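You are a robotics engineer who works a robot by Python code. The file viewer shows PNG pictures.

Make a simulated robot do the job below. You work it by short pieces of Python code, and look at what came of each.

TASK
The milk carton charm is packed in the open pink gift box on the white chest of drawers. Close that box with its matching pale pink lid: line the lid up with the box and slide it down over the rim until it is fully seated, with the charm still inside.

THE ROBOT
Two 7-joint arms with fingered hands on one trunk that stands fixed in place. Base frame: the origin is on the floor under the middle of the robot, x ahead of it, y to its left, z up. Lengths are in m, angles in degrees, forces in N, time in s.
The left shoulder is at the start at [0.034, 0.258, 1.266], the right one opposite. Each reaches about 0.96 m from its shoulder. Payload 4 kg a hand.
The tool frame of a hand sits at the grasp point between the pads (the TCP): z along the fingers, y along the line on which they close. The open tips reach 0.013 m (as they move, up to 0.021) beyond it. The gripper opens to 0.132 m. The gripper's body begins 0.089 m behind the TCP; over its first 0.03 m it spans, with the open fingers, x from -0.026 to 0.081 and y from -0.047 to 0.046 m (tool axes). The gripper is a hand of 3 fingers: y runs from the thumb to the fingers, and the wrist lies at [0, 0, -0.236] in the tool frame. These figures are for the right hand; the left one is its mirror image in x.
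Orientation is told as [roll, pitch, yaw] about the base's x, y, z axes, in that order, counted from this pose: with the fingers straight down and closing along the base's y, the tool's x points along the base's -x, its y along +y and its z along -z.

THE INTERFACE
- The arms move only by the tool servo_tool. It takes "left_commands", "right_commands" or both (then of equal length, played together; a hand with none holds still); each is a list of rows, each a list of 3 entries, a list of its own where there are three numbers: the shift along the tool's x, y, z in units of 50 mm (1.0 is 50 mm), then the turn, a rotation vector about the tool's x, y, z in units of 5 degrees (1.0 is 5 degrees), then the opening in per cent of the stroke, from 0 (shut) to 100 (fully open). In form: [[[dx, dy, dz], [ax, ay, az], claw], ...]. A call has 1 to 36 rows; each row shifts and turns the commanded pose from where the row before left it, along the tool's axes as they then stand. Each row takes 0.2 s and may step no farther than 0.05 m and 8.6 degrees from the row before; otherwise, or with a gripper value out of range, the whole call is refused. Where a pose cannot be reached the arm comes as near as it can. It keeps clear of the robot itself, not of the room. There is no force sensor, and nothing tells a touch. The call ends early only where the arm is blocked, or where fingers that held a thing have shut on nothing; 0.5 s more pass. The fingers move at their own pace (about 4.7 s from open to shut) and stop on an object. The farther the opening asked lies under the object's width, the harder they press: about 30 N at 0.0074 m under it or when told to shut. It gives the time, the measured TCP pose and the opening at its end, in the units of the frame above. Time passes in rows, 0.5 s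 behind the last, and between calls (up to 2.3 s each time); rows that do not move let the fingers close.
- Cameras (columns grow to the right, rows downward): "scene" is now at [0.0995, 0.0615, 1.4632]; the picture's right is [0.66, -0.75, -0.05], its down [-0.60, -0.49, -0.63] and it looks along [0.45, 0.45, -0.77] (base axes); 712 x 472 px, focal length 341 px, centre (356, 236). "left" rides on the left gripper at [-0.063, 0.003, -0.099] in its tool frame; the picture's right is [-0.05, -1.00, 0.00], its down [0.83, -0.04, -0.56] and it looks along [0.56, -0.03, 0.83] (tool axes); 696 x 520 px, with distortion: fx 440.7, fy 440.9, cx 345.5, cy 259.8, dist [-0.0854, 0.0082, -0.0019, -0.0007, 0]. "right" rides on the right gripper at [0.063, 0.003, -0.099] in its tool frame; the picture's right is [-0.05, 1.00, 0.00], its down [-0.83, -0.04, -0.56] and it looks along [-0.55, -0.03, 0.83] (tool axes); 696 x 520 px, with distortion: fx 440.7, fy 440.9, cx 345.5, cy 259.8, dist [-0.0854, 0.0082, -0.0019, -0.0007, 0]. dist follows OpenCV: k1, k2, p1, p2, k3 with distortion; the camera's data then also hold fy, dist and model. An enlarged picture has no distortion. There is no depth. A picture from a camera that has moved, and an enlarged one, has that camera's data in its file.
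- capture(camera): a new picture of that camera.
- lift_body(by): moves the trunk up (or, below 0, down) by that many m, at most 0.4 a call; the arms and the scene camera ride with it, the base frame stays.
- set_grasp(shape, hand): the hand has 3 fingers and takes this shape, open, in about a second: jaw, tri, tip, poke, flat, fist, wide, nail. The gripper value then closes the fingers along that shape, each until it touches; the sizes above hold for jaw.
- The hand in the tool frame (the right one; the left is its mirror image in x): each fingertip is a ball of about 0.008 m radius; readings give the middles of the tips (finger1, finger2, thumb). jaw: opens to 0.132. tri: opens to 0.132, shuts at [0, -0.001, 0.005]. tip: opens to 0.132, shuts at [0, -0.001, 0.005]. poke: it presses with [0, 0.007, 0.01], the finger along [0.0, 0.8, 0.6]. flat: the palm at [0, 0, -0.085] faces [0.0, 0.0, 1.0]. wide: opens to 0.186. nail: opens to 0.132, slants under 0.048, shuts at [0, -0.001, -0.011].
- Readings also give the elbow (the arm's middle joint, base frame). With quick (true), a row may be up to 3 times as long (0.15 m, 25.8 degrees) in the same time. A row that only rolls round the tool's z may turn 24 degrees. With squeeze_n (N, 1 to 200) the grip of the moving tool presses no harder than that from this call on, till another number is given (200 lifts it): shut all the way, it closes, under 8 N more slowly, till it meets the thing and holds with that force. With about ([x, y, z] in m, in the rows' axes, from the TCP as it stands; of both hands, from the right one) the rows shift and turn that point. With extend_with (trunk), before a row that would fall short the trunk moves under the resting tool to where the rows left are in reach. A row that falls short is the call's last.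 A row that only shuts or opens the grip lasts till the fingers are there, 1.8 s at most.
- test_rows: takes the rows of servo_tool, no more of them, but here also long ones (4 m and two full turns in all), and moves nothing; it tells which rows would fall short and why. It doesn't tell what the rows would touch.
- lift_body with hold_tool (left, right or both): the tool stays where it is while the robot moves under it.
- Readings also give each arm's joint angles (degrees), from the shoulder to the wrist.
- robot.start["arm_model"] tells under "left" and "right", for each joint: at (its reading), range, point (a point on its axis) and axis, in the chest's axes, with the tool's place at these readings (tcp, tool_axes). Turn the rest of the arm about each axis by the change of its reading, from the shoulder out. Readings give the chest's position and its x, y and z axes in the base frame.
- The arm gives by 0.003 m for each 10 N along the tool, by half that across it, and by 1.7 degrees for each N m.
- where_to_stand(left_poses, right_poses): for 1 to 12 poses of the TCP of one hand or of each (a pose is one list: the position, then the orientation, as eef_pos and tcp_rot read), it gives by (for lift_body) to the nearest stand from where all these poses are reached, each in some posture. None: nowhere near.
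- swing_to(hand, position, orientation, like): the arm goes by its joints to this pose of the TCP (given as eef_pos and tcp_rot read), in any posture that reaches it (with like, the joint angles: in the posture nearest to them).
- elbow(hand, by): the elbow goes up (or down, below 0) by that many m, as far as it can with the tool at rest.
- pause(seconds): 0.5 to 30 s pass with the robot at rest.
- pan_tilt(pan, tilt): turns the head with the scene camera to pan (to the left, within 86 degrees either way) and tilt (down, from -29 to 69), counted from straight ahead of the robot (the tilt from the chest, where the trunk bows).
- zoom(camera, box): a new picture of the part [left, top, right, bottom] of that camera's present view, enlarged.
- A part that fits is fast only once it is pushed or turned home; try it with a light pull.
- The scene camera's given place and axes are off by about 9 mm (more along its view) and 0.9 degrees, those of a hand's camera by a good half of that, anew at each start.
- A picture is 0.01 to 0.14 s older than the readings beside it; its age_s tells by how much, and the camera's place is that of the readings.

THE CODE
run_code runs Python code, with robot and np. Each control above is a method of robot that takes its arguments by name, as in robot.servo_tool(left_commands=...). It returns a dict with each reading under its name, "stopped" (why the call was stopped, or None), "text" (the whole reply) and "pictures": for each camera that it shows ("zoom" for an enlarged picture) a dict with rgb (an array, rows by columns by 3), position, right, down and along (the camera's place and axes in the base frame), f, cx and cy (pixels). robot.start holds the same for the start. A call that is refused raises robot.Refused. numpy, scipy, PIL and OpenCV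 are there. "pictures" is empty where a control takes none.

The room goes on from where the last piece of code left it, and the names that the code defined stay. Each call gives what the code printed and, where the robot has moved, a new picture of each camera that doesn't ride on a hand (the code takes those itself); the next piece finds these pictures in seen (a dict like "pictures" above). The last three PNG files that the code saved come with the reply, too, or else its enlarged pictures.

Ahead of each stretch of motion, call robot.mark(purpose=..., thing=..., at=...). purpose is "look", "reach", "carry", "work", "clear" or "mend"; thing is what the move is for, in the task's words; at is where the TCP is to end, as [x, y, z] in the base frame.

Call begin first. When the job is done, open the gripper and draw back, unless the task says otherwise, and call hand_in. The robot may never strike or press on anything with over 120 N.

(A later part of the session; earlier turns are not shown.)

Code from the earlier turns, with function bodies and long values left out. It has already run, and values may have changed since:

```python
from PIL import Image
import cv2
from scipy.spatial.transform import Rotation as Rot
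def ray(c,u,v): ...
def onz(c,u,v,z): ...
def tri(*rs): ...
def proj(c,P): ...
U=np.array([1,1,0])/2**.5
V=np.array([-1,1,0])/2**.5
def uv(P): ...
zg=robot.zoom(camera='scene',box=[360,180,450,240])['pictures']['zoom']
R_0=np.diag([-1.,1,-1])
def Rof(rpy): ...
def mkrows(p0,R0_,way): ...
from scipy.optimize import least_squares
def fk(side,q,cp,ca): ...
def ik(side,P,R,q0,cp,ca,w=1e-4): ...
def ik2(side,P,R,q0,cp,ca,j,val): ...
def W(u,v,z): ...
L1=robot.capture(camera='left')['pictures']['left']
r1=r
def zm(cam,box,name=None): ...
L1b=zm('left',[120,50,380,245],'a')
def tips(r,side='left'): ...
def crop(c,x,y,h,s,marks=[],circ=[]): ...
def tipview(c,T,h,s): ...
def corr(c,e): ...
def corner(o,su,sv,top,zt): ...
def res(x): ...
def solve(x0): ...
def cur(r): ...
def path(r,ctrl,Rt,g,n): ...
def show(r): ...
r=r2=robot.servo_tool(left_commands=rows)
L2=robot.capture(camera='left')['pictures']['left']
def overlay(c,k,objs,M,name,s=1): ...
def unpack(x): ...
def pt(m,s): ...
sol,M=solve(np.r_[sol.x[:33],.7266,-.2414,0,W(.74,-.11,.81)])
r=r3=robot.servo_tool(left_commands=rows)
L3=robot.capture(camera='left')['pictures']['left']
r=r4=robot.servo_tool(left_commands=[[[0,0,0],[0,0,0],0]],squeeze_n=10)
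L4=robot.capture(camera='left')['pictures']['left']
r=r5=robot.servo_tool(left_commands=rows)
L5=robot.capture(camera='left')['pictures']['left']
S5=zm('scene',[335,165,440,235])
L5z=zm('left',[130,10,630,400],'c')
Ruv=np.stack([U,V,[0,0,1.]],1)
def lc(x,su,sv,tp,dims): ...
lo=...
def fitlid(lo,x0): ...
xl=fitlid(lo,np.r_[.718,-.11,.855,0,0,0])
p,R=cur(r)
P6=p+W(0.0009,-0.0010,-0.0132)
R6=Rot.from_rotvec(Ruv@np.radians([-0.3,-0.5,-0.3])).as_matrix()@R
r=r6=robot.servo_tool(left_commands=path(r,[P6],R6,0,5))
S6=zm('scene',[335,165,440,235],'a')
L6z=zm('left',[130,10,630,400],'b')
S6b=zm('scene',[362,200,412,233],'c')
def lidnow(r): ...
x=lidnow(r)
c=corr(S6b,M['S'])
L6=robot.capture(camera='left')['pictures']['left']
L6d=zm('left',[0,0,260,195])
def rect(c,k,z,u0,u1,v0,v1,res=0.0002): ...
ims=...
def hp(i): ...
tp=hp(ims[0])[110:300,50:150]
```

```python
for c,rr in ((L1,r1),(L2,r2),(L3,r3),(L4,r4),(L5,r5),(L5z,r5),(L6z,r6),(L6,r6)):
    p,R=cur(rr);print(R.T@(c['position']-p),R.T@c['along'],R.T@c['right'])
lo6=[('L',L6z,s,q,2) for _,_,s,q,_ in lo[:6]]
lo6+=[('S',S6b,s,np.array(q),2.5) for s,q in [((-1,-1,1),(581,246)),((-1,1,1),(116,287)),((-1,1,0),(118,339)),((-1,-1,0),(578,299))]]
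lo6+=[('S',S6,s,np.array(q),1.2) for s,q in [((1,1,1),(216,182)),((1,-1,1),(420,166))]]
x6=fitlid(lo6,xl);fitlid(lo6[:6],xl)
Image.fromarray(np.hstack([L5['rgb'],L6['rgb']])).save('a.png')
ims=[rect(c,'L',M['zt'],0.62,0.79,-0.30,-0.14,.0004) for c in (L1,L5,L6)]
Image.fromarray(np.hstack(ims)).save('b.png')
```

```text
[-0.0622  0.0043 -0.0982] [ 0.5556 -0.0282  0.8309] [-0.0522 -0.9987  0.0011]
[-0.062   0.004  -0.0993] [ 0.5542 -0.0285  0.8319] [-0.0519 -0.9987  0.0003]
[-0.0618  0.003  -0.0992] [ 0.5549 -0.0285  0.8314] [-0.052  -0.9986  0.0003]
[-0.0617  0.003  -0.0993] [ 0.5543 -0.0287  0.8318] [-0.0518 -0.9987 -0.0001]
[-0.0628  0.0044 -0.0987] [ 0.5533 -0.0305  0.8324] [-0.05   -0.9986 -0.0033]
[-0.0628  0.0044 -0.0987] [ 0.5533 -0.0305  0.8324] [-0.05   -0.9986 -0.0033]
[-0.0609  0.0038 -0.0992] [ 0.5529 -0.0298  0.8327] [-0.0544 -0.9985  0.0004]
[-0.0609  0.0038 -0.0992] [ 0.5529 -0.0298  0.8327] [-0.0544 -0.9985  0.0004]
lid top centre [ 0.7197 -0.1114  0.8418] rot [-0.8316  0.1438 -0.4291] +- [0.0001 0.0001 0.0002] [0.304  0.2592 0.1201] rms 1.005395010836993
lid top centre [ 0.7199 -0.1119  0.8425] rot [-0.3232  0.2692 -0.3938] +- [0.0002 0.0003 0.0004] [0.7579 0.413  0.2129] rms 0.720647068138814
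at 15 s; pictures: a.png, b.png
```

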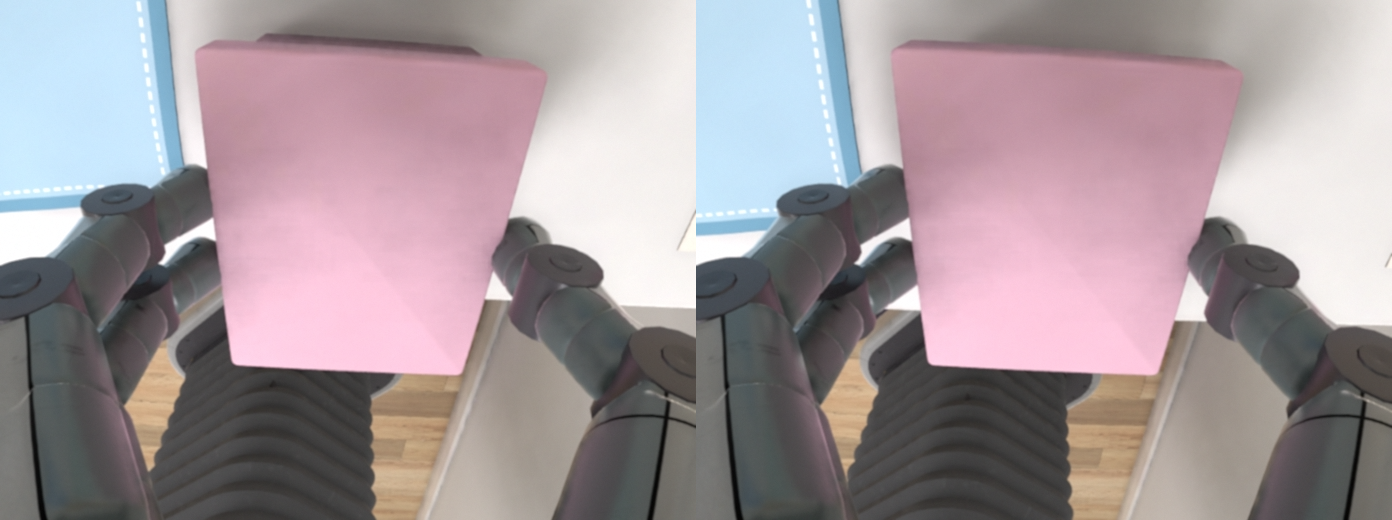

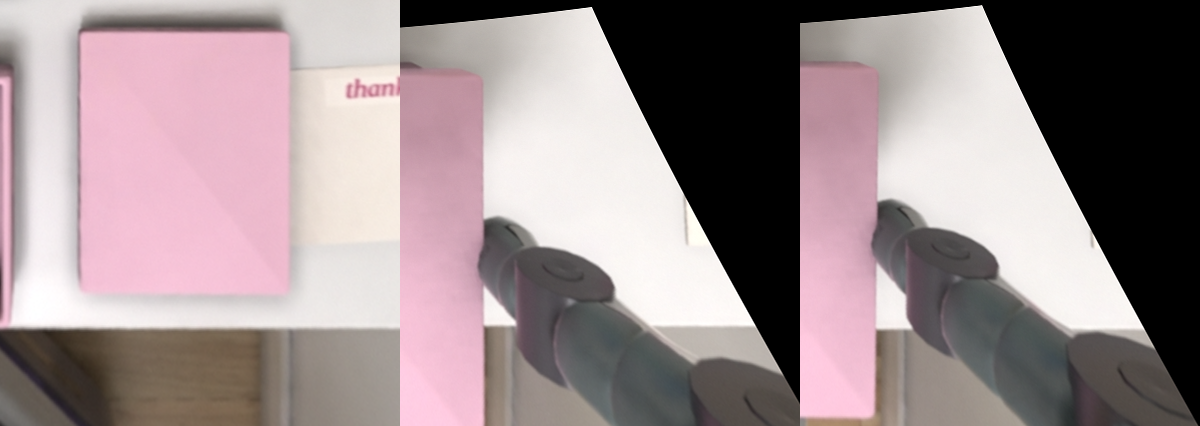

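```python
cg=corr(zg,M['S'])
# height of the closed green box of the same make, as a reference
gb=[uv(onz(cg,*q,M['zt'])) for q in ((64,121),(262,104))]
for h in (.026,.028,.030): print(h,gb,[uv(onz(cg,*q,M['zt']+h-.0137)) for q in ((51,98),(279,77))])
p,R=cur(r)
P7=p+W(-0.0003,0.0004,-0.0075)
R7=Rot.from_rotvec(Ruv@np.radians([0.4,-0.1,0.2])).as_matrix()@R
robot.mark(purpose='work',thing='pale pink lid',at=P7.tolist())
r=r7=robot.servo_tool(left_commands=path(r,[p+W(-0.0003,0.0004,-0.003),P7],R7,0,5));show(r)
S7=zm('scene',[335,165,440,235],'a')
L7z=zm('left',[130,10,630,400],'b')
S7b=zm('scene',[362,200,412,233],'c')
```

```text
0.026 [array([ 0.7992, -0.0756,  0.7998]), array([ 0.7996, -0.1452,  0.7998])] [array([ 0.7983, -0.0712,  0.8121]), array([ 0.7995, -0.1506,  0.8121])]
0.028 [array([ 0.7992, -0.0756,  0.7998]), array([ 0.7996, -0.1452,  0.7998])] [array([ 0.7962, -0.0711,  0.8141]), array([ 0.7974, -0.1502,  0.8141])]
0.03 [array([ 0.7992, -0.0756,  0.7998]), array([ 0.7996, -0.1452,  0.7998])] [array([ 0.7941, -0.071 ,  0.8161]), array([ 0.7953, -0.1499,  0.8161])]
None t 16.4 uvz [ 0.7191 -0.1088  0.8345] [0.2, -0.6, 44.9] w 0.0739 [56.3, 53.1, -57.9, 65.9, -110.8, 81.3, -37.0] [0.0013, 0.0038, 1.2678]
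 tips [[-0.0127, 0.0427, 0.0056], [0.0117, 0.044, 0.0048], [0.0001, -0.0467, 0.0045]] [[0.7319, -0.0661, 0.8292], [0.7075, -0.0648, 0.8297], [0.7189, -0.1555, 0.8298]]
at 16 s; pictures: scene, a.png, b.png, c.png
```

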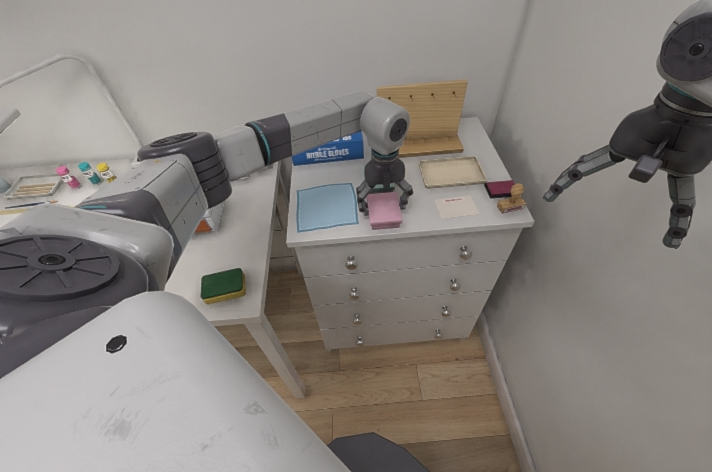

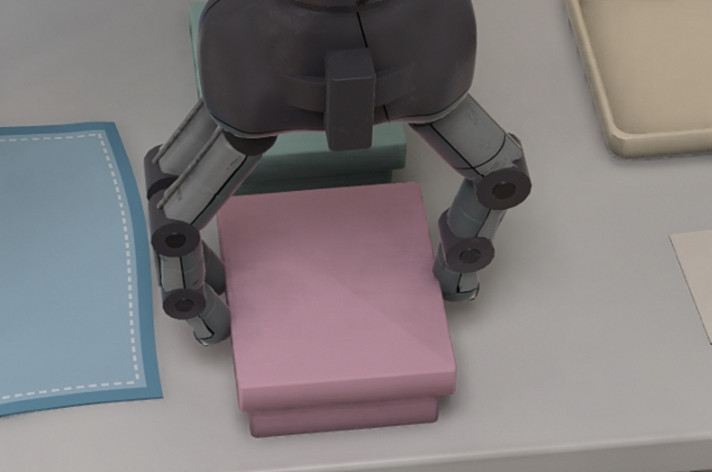

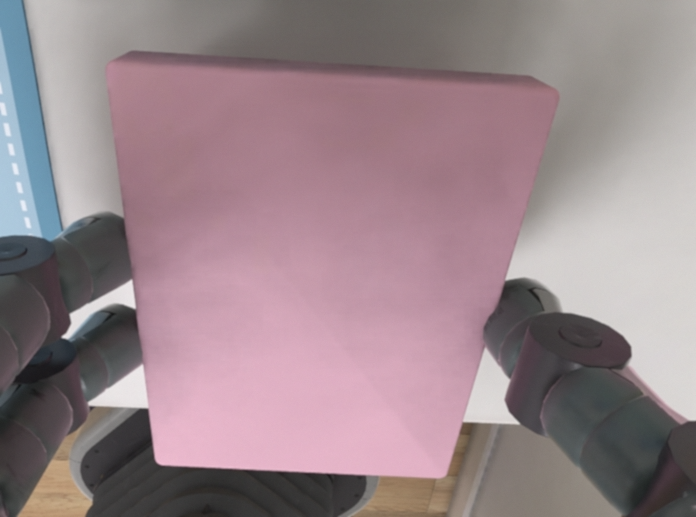

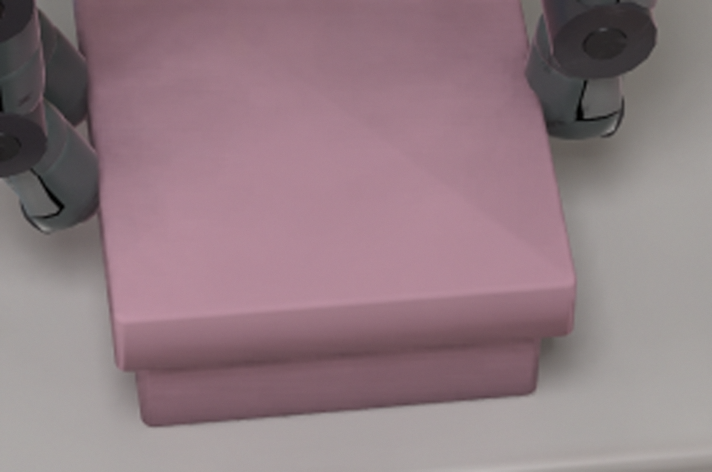

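```python
p,R=cur(r)
P8=p+W(0,0,-0.0085)
robot.mark(purpose='work',thing='pale pink lid',at=P8.tolist())
r=r8=robot.servo_tool(left_commands=path(r,[P8],None,0,6));show(r)
S8=zm('scene',[335,165,440,235],'a')
L8z=zm('left',[130,10,630,400],'b')
S8b=zm('scene',[362,200,412,233],'c')
```

```text
None t 17.7 uvz [ 0.7199 -0.109   0.8299] [0.2, -0.6, 44.9] w 0.0739 [56.0, 52.6, -58.0, 65.0, -110.9, 80.6, -37.4] [-0.0013, 0.0013, 1.2684]
 tips [[-0.0127, 0.0427, 0.0056], [0.0117, 0.044, 0.0048], [0.0001, -0.0467, 0.0045]] [[0.7327, -0.0663, 0.8246], [0.7083, -0.0649, 0.8251], [0.7198, -0.1556, 0.8252]]
at 18 s; pictures: scene, a.png, b.png, c.png
```

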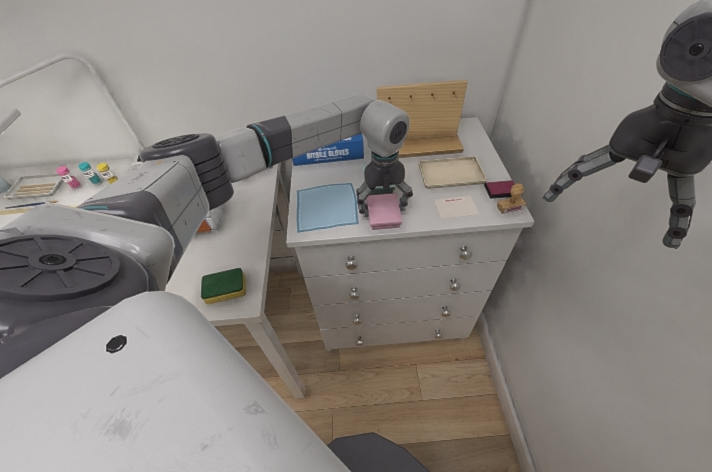

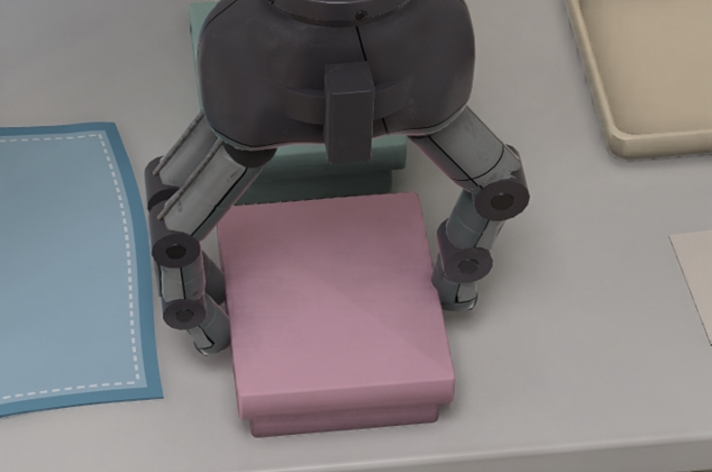

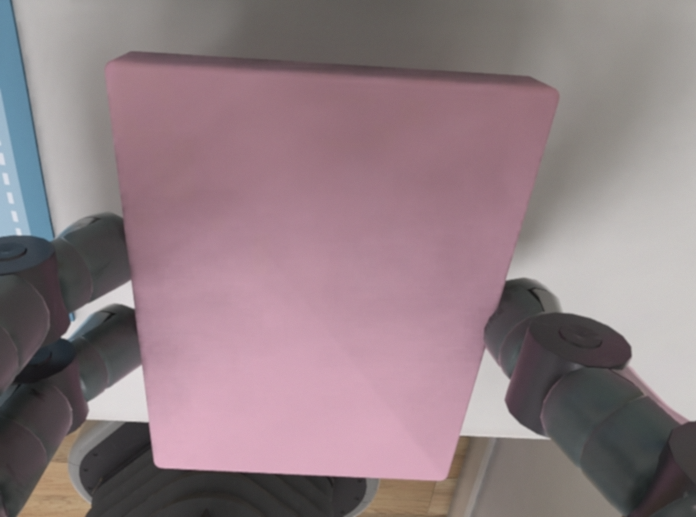

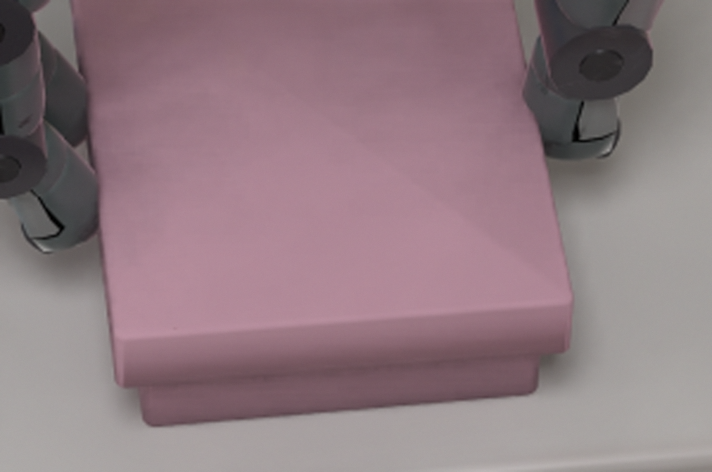

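```python
lo8=[('L',L8z,s,q,2) for s,q in [((1,1,1),(106,63)),((1,-1,1),(561,91)),((-1,-1,1),(446,482)),((-1,1,1),(155,468)),((1,1,0),(128,50)),((1,-1,0),(531,75))]]
lo8+=[('S',S8b,s,np.array(q),2.5) for s,q in [((-1,-1,1),(574,300)),((-1,1,1),(114,340)),((-1,1,0),(117,390)),((-1,-1,0),(570,351))]]
lo8+=[('S',S8,s,np.array(q),1.2) for s,q in [((1,-1,1),(419,193))]]
x8=fitlid(lo8,xl)
print('rim',M['zt']+M['box'][5])
# same measure for both: lid's lower front edge over the top, taking it to stand 4.35 mm ahead of the box wall
def edgeh(c,bot,lidb):
    c=corr(c,M['S']);o=[]
    for b,l in zip(bot,lidb):
        ub=onz(c,*b,M['zt'])@U-0.00435;oo,d=ray(c,*l);P=oo+d*(ub-oo@U)/(d@U);o.append(P[2]-M['zt'])
    return np.array(o)
print('pink',edgeh(S8b,[(142,427),(538,393)],[(117,390),(570,351)]))
print('green',edgeh(zg,[(64,121),(262,104)],[(51,98),(279,77)]))
print('pink top',edgeh(S8b,[(142,427),(538,393)],[(114,340),(574,300)]))
print('green top',edgeh(zg,[(64,121),(262,104)],[(49,70),(282,51)]))
Image.fromarray(crop(zg,165,90,130,3.5)).save('a.png')
print('box wall',np.linalg.norm(onz(corr(L1b,M['L']),519,300,.8246)-onz(corr(L1b,M['L']),536,300,.8246)))
```

```text
lid top centre [ 0.7191 -0.1108  0.829 ] rot [-0.3574  0.4714 -0.3894] +- [0.0001 0.0001 0.0002] [0.3439 0.2973 0.1244] rms 1.1017429318352645
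rim 0.8246814796520775
pink [0.0156 0.0157]
green [0.0156 0.0163]
pink top [0.0288 0.029 ]
green top [0.0286 0.0282]
box wall 0.003429401872923266
at 18 s; pictures: a.png
```

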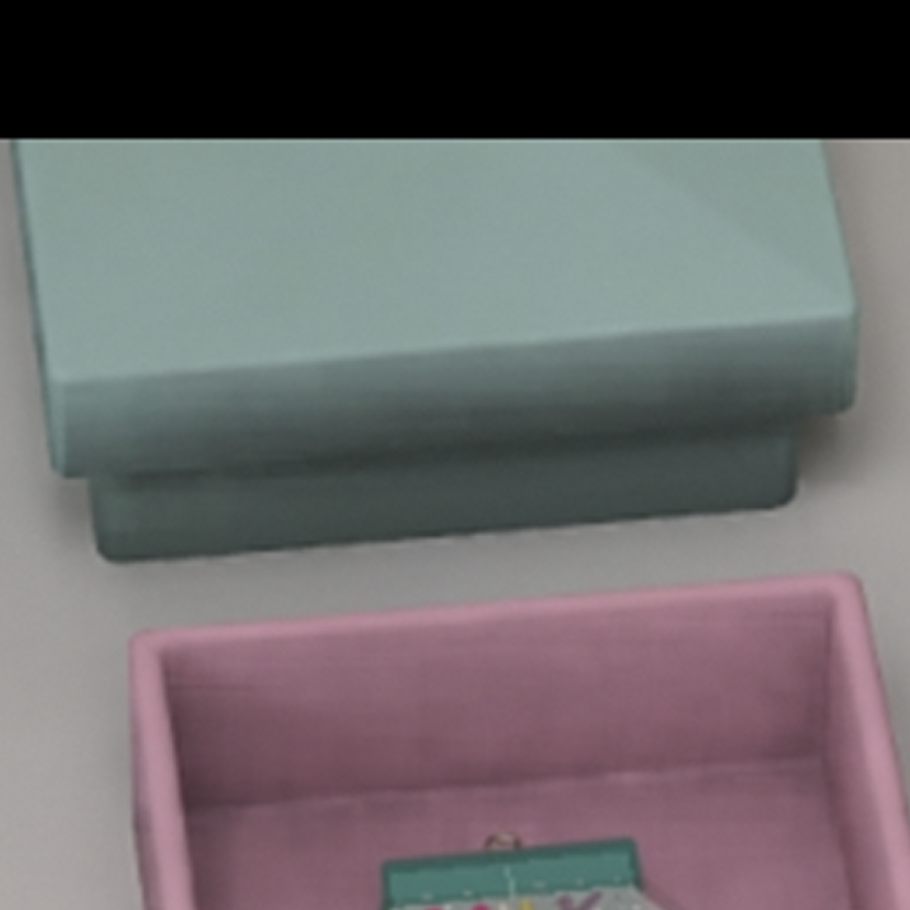

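```python
p,R=cur(r)
P9=p+W(0,0,-0.0035)
robot.mark(purpose='work',thing='pale pink lid',at=p.tolist())
r=r9=robot.servo_tool(left_commands=path(r,[P9],None,0,4),squeeze_n=18);show(r)
S9=zm('scene',[335,165,440,235],'a')
L9z=zm('left',[130,10,630,400],'b')
S9b=zm('scene',[362,200,412,233],'c')
```

```text
None t 18.6 uvz [ 0.7208 -0.1083  0.8284] [0.1, -0.7, 44.9] w 0.072 [56.0, 52.5, -58.0, 64.7, -111.0, 80.4, -37.5] [-0.0025, 0.0016, 1.2677]
 tips [[-0.0127, 0.0427, 0.0056], [0.0117, 0.044, 0.0048], [0.0001, -0.0467, 0.0045]] [[0.7337, -0.0656, 0.823], [0.7093, -0.0643, 0.8235], [0.7207, -0.155, 0.8238]]
at 19 s; pictures: scene, a.png, b.png, c.png
```

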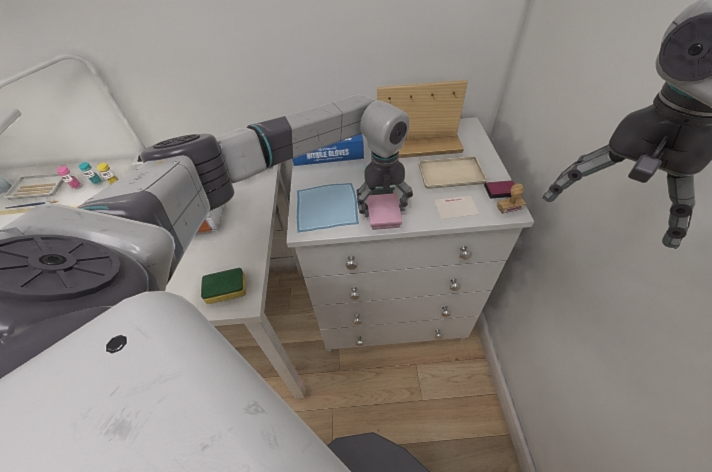

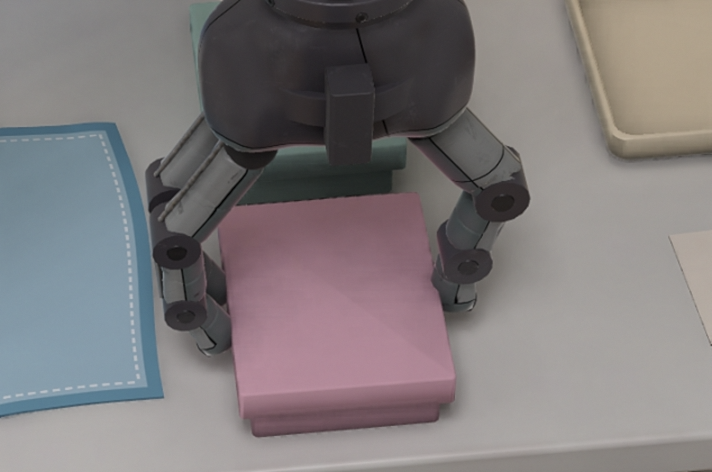

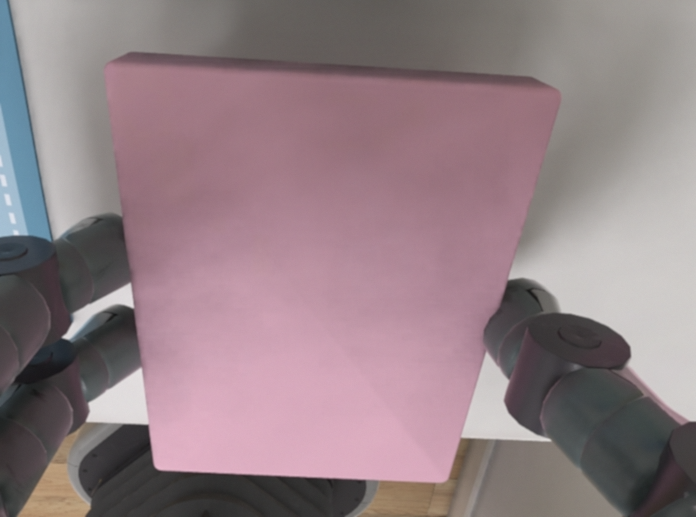

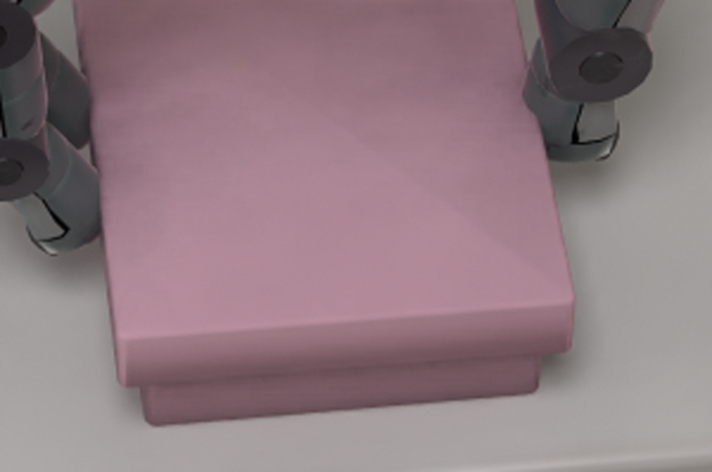

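```python
p,R=cur(r)
P10=p+W(0,0,0.125)
rows=mkrows(p,R,[(p+W(0,0,0.0015),R,73),(p+W(0,0,0.003),R,73),(p+W(0,0,0.004),R,73),(p+W(0,0,0.005),R,73)])+path(r,[P10],None,73,9)
t=robot.test_rows(left_commands=rows)['text'];print(t)
assert 'every row' in t
robot.mark(purpose='clear',thing='pale pink lid',at=P10.tolist())
r=r10=robot.servo_tool(left_commands=rows);show(r)
S10=zm('scene',[335,155,485,240],'a')
L10=robot.capture(camera='left')['pictures']['left'];Image.fromarray(L10['rgb']).save('b.png')
S10b=zm('scene',[362,200,412,233],'c')
```

```text
every row is in reach
left fingertips at the last pose, as now bent (base frame): [[0.564, 0.471, 0.948], [0.547, 0.454, 0.948], [0.62, 0.399, 0.949]]
None t 21.6 uvz [ 0.7205 -0.1097  0.9531] [0.2, -0.6, 44.9] w 0.0946 [64.3, 57.3, -55.3, 73.3, -108.3, 93.4, -34.6] [-0.0011, 0.0026, 1.2686]
 tips [[-0.0118, 0.0557, 0.0058], [0.0128, 0.0558, 0.0053], [-0.0004, -0.0586, 0.004]] [[0.7325, -0.054, 0.9476], [0.7079, -0.0539, 0.9479], [0.7209, -0.1683, 0.9489]]
at 22 s; pictures: scene, a.png, b.png, c.png
```

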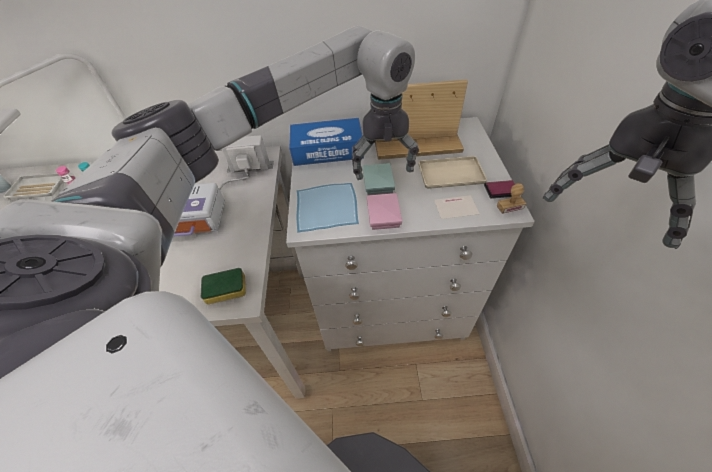

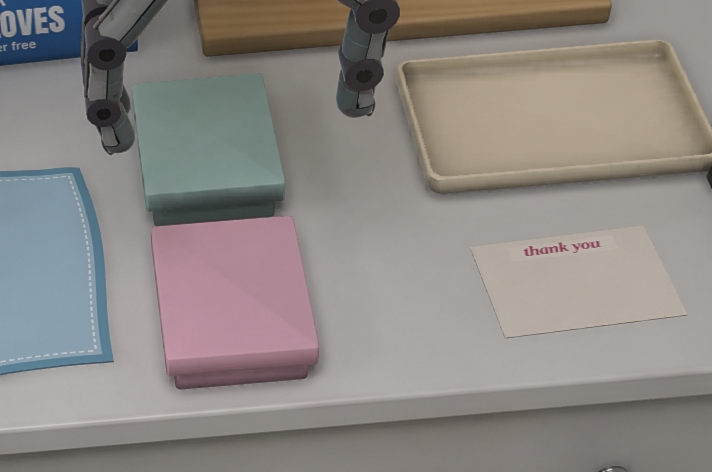

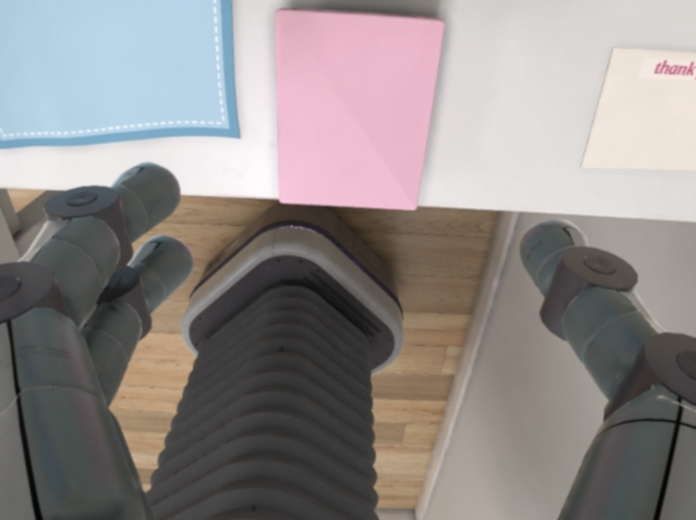

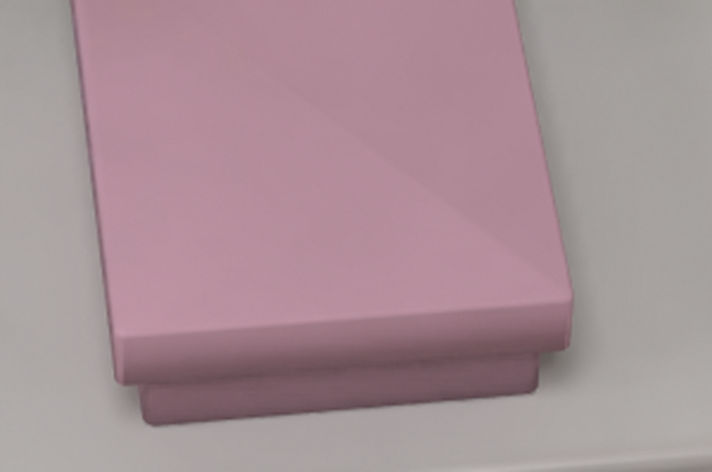

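```python
lo10=[('L',L10,s,q,1.5) for s,q in [((1,1,1),(276,11)),((1,-1,1),(445,21)),((-1,-1,1),(417,210)),((-1,1,1),(279,204))]]
lo10+=[('S',S10b,s,np.array(q),2.5) for s,q in [((-1,-1,1),(574,299)),((-1,1,1),(113,338)),((-1,1,0),(116,387)),((-1,-1,0),(570,349))]]
lo10+=[('S',S10,s,np.array(q),1) for s,q in [((1,-1,1),(292,215)),((1,1,1),(151,227))]]
fitlid(lo10,xl)
print('pink lower edge',edgeh(S10b,[(142,427),(538,393)],[(116,387),(570,349)]),'green',edgeh(zg,[(63,121),(262,104)],[(51,97),(279,77)]))
```

```text
lid top centre [ 0.7194 -0.1107  0.8292] rot [-0.466   0.046  -0.3445] +- [0.0003 0.0002 0.0004] [0.435  0.3816 0.2009] rms 0.9065707265271792
pink lower edge [0.0164 0.0162] green [0.016  0.0163]
at 22 s; pictures: none, as the robot has not moved
```

Request:
hand_in()

```text
Handed in.
```

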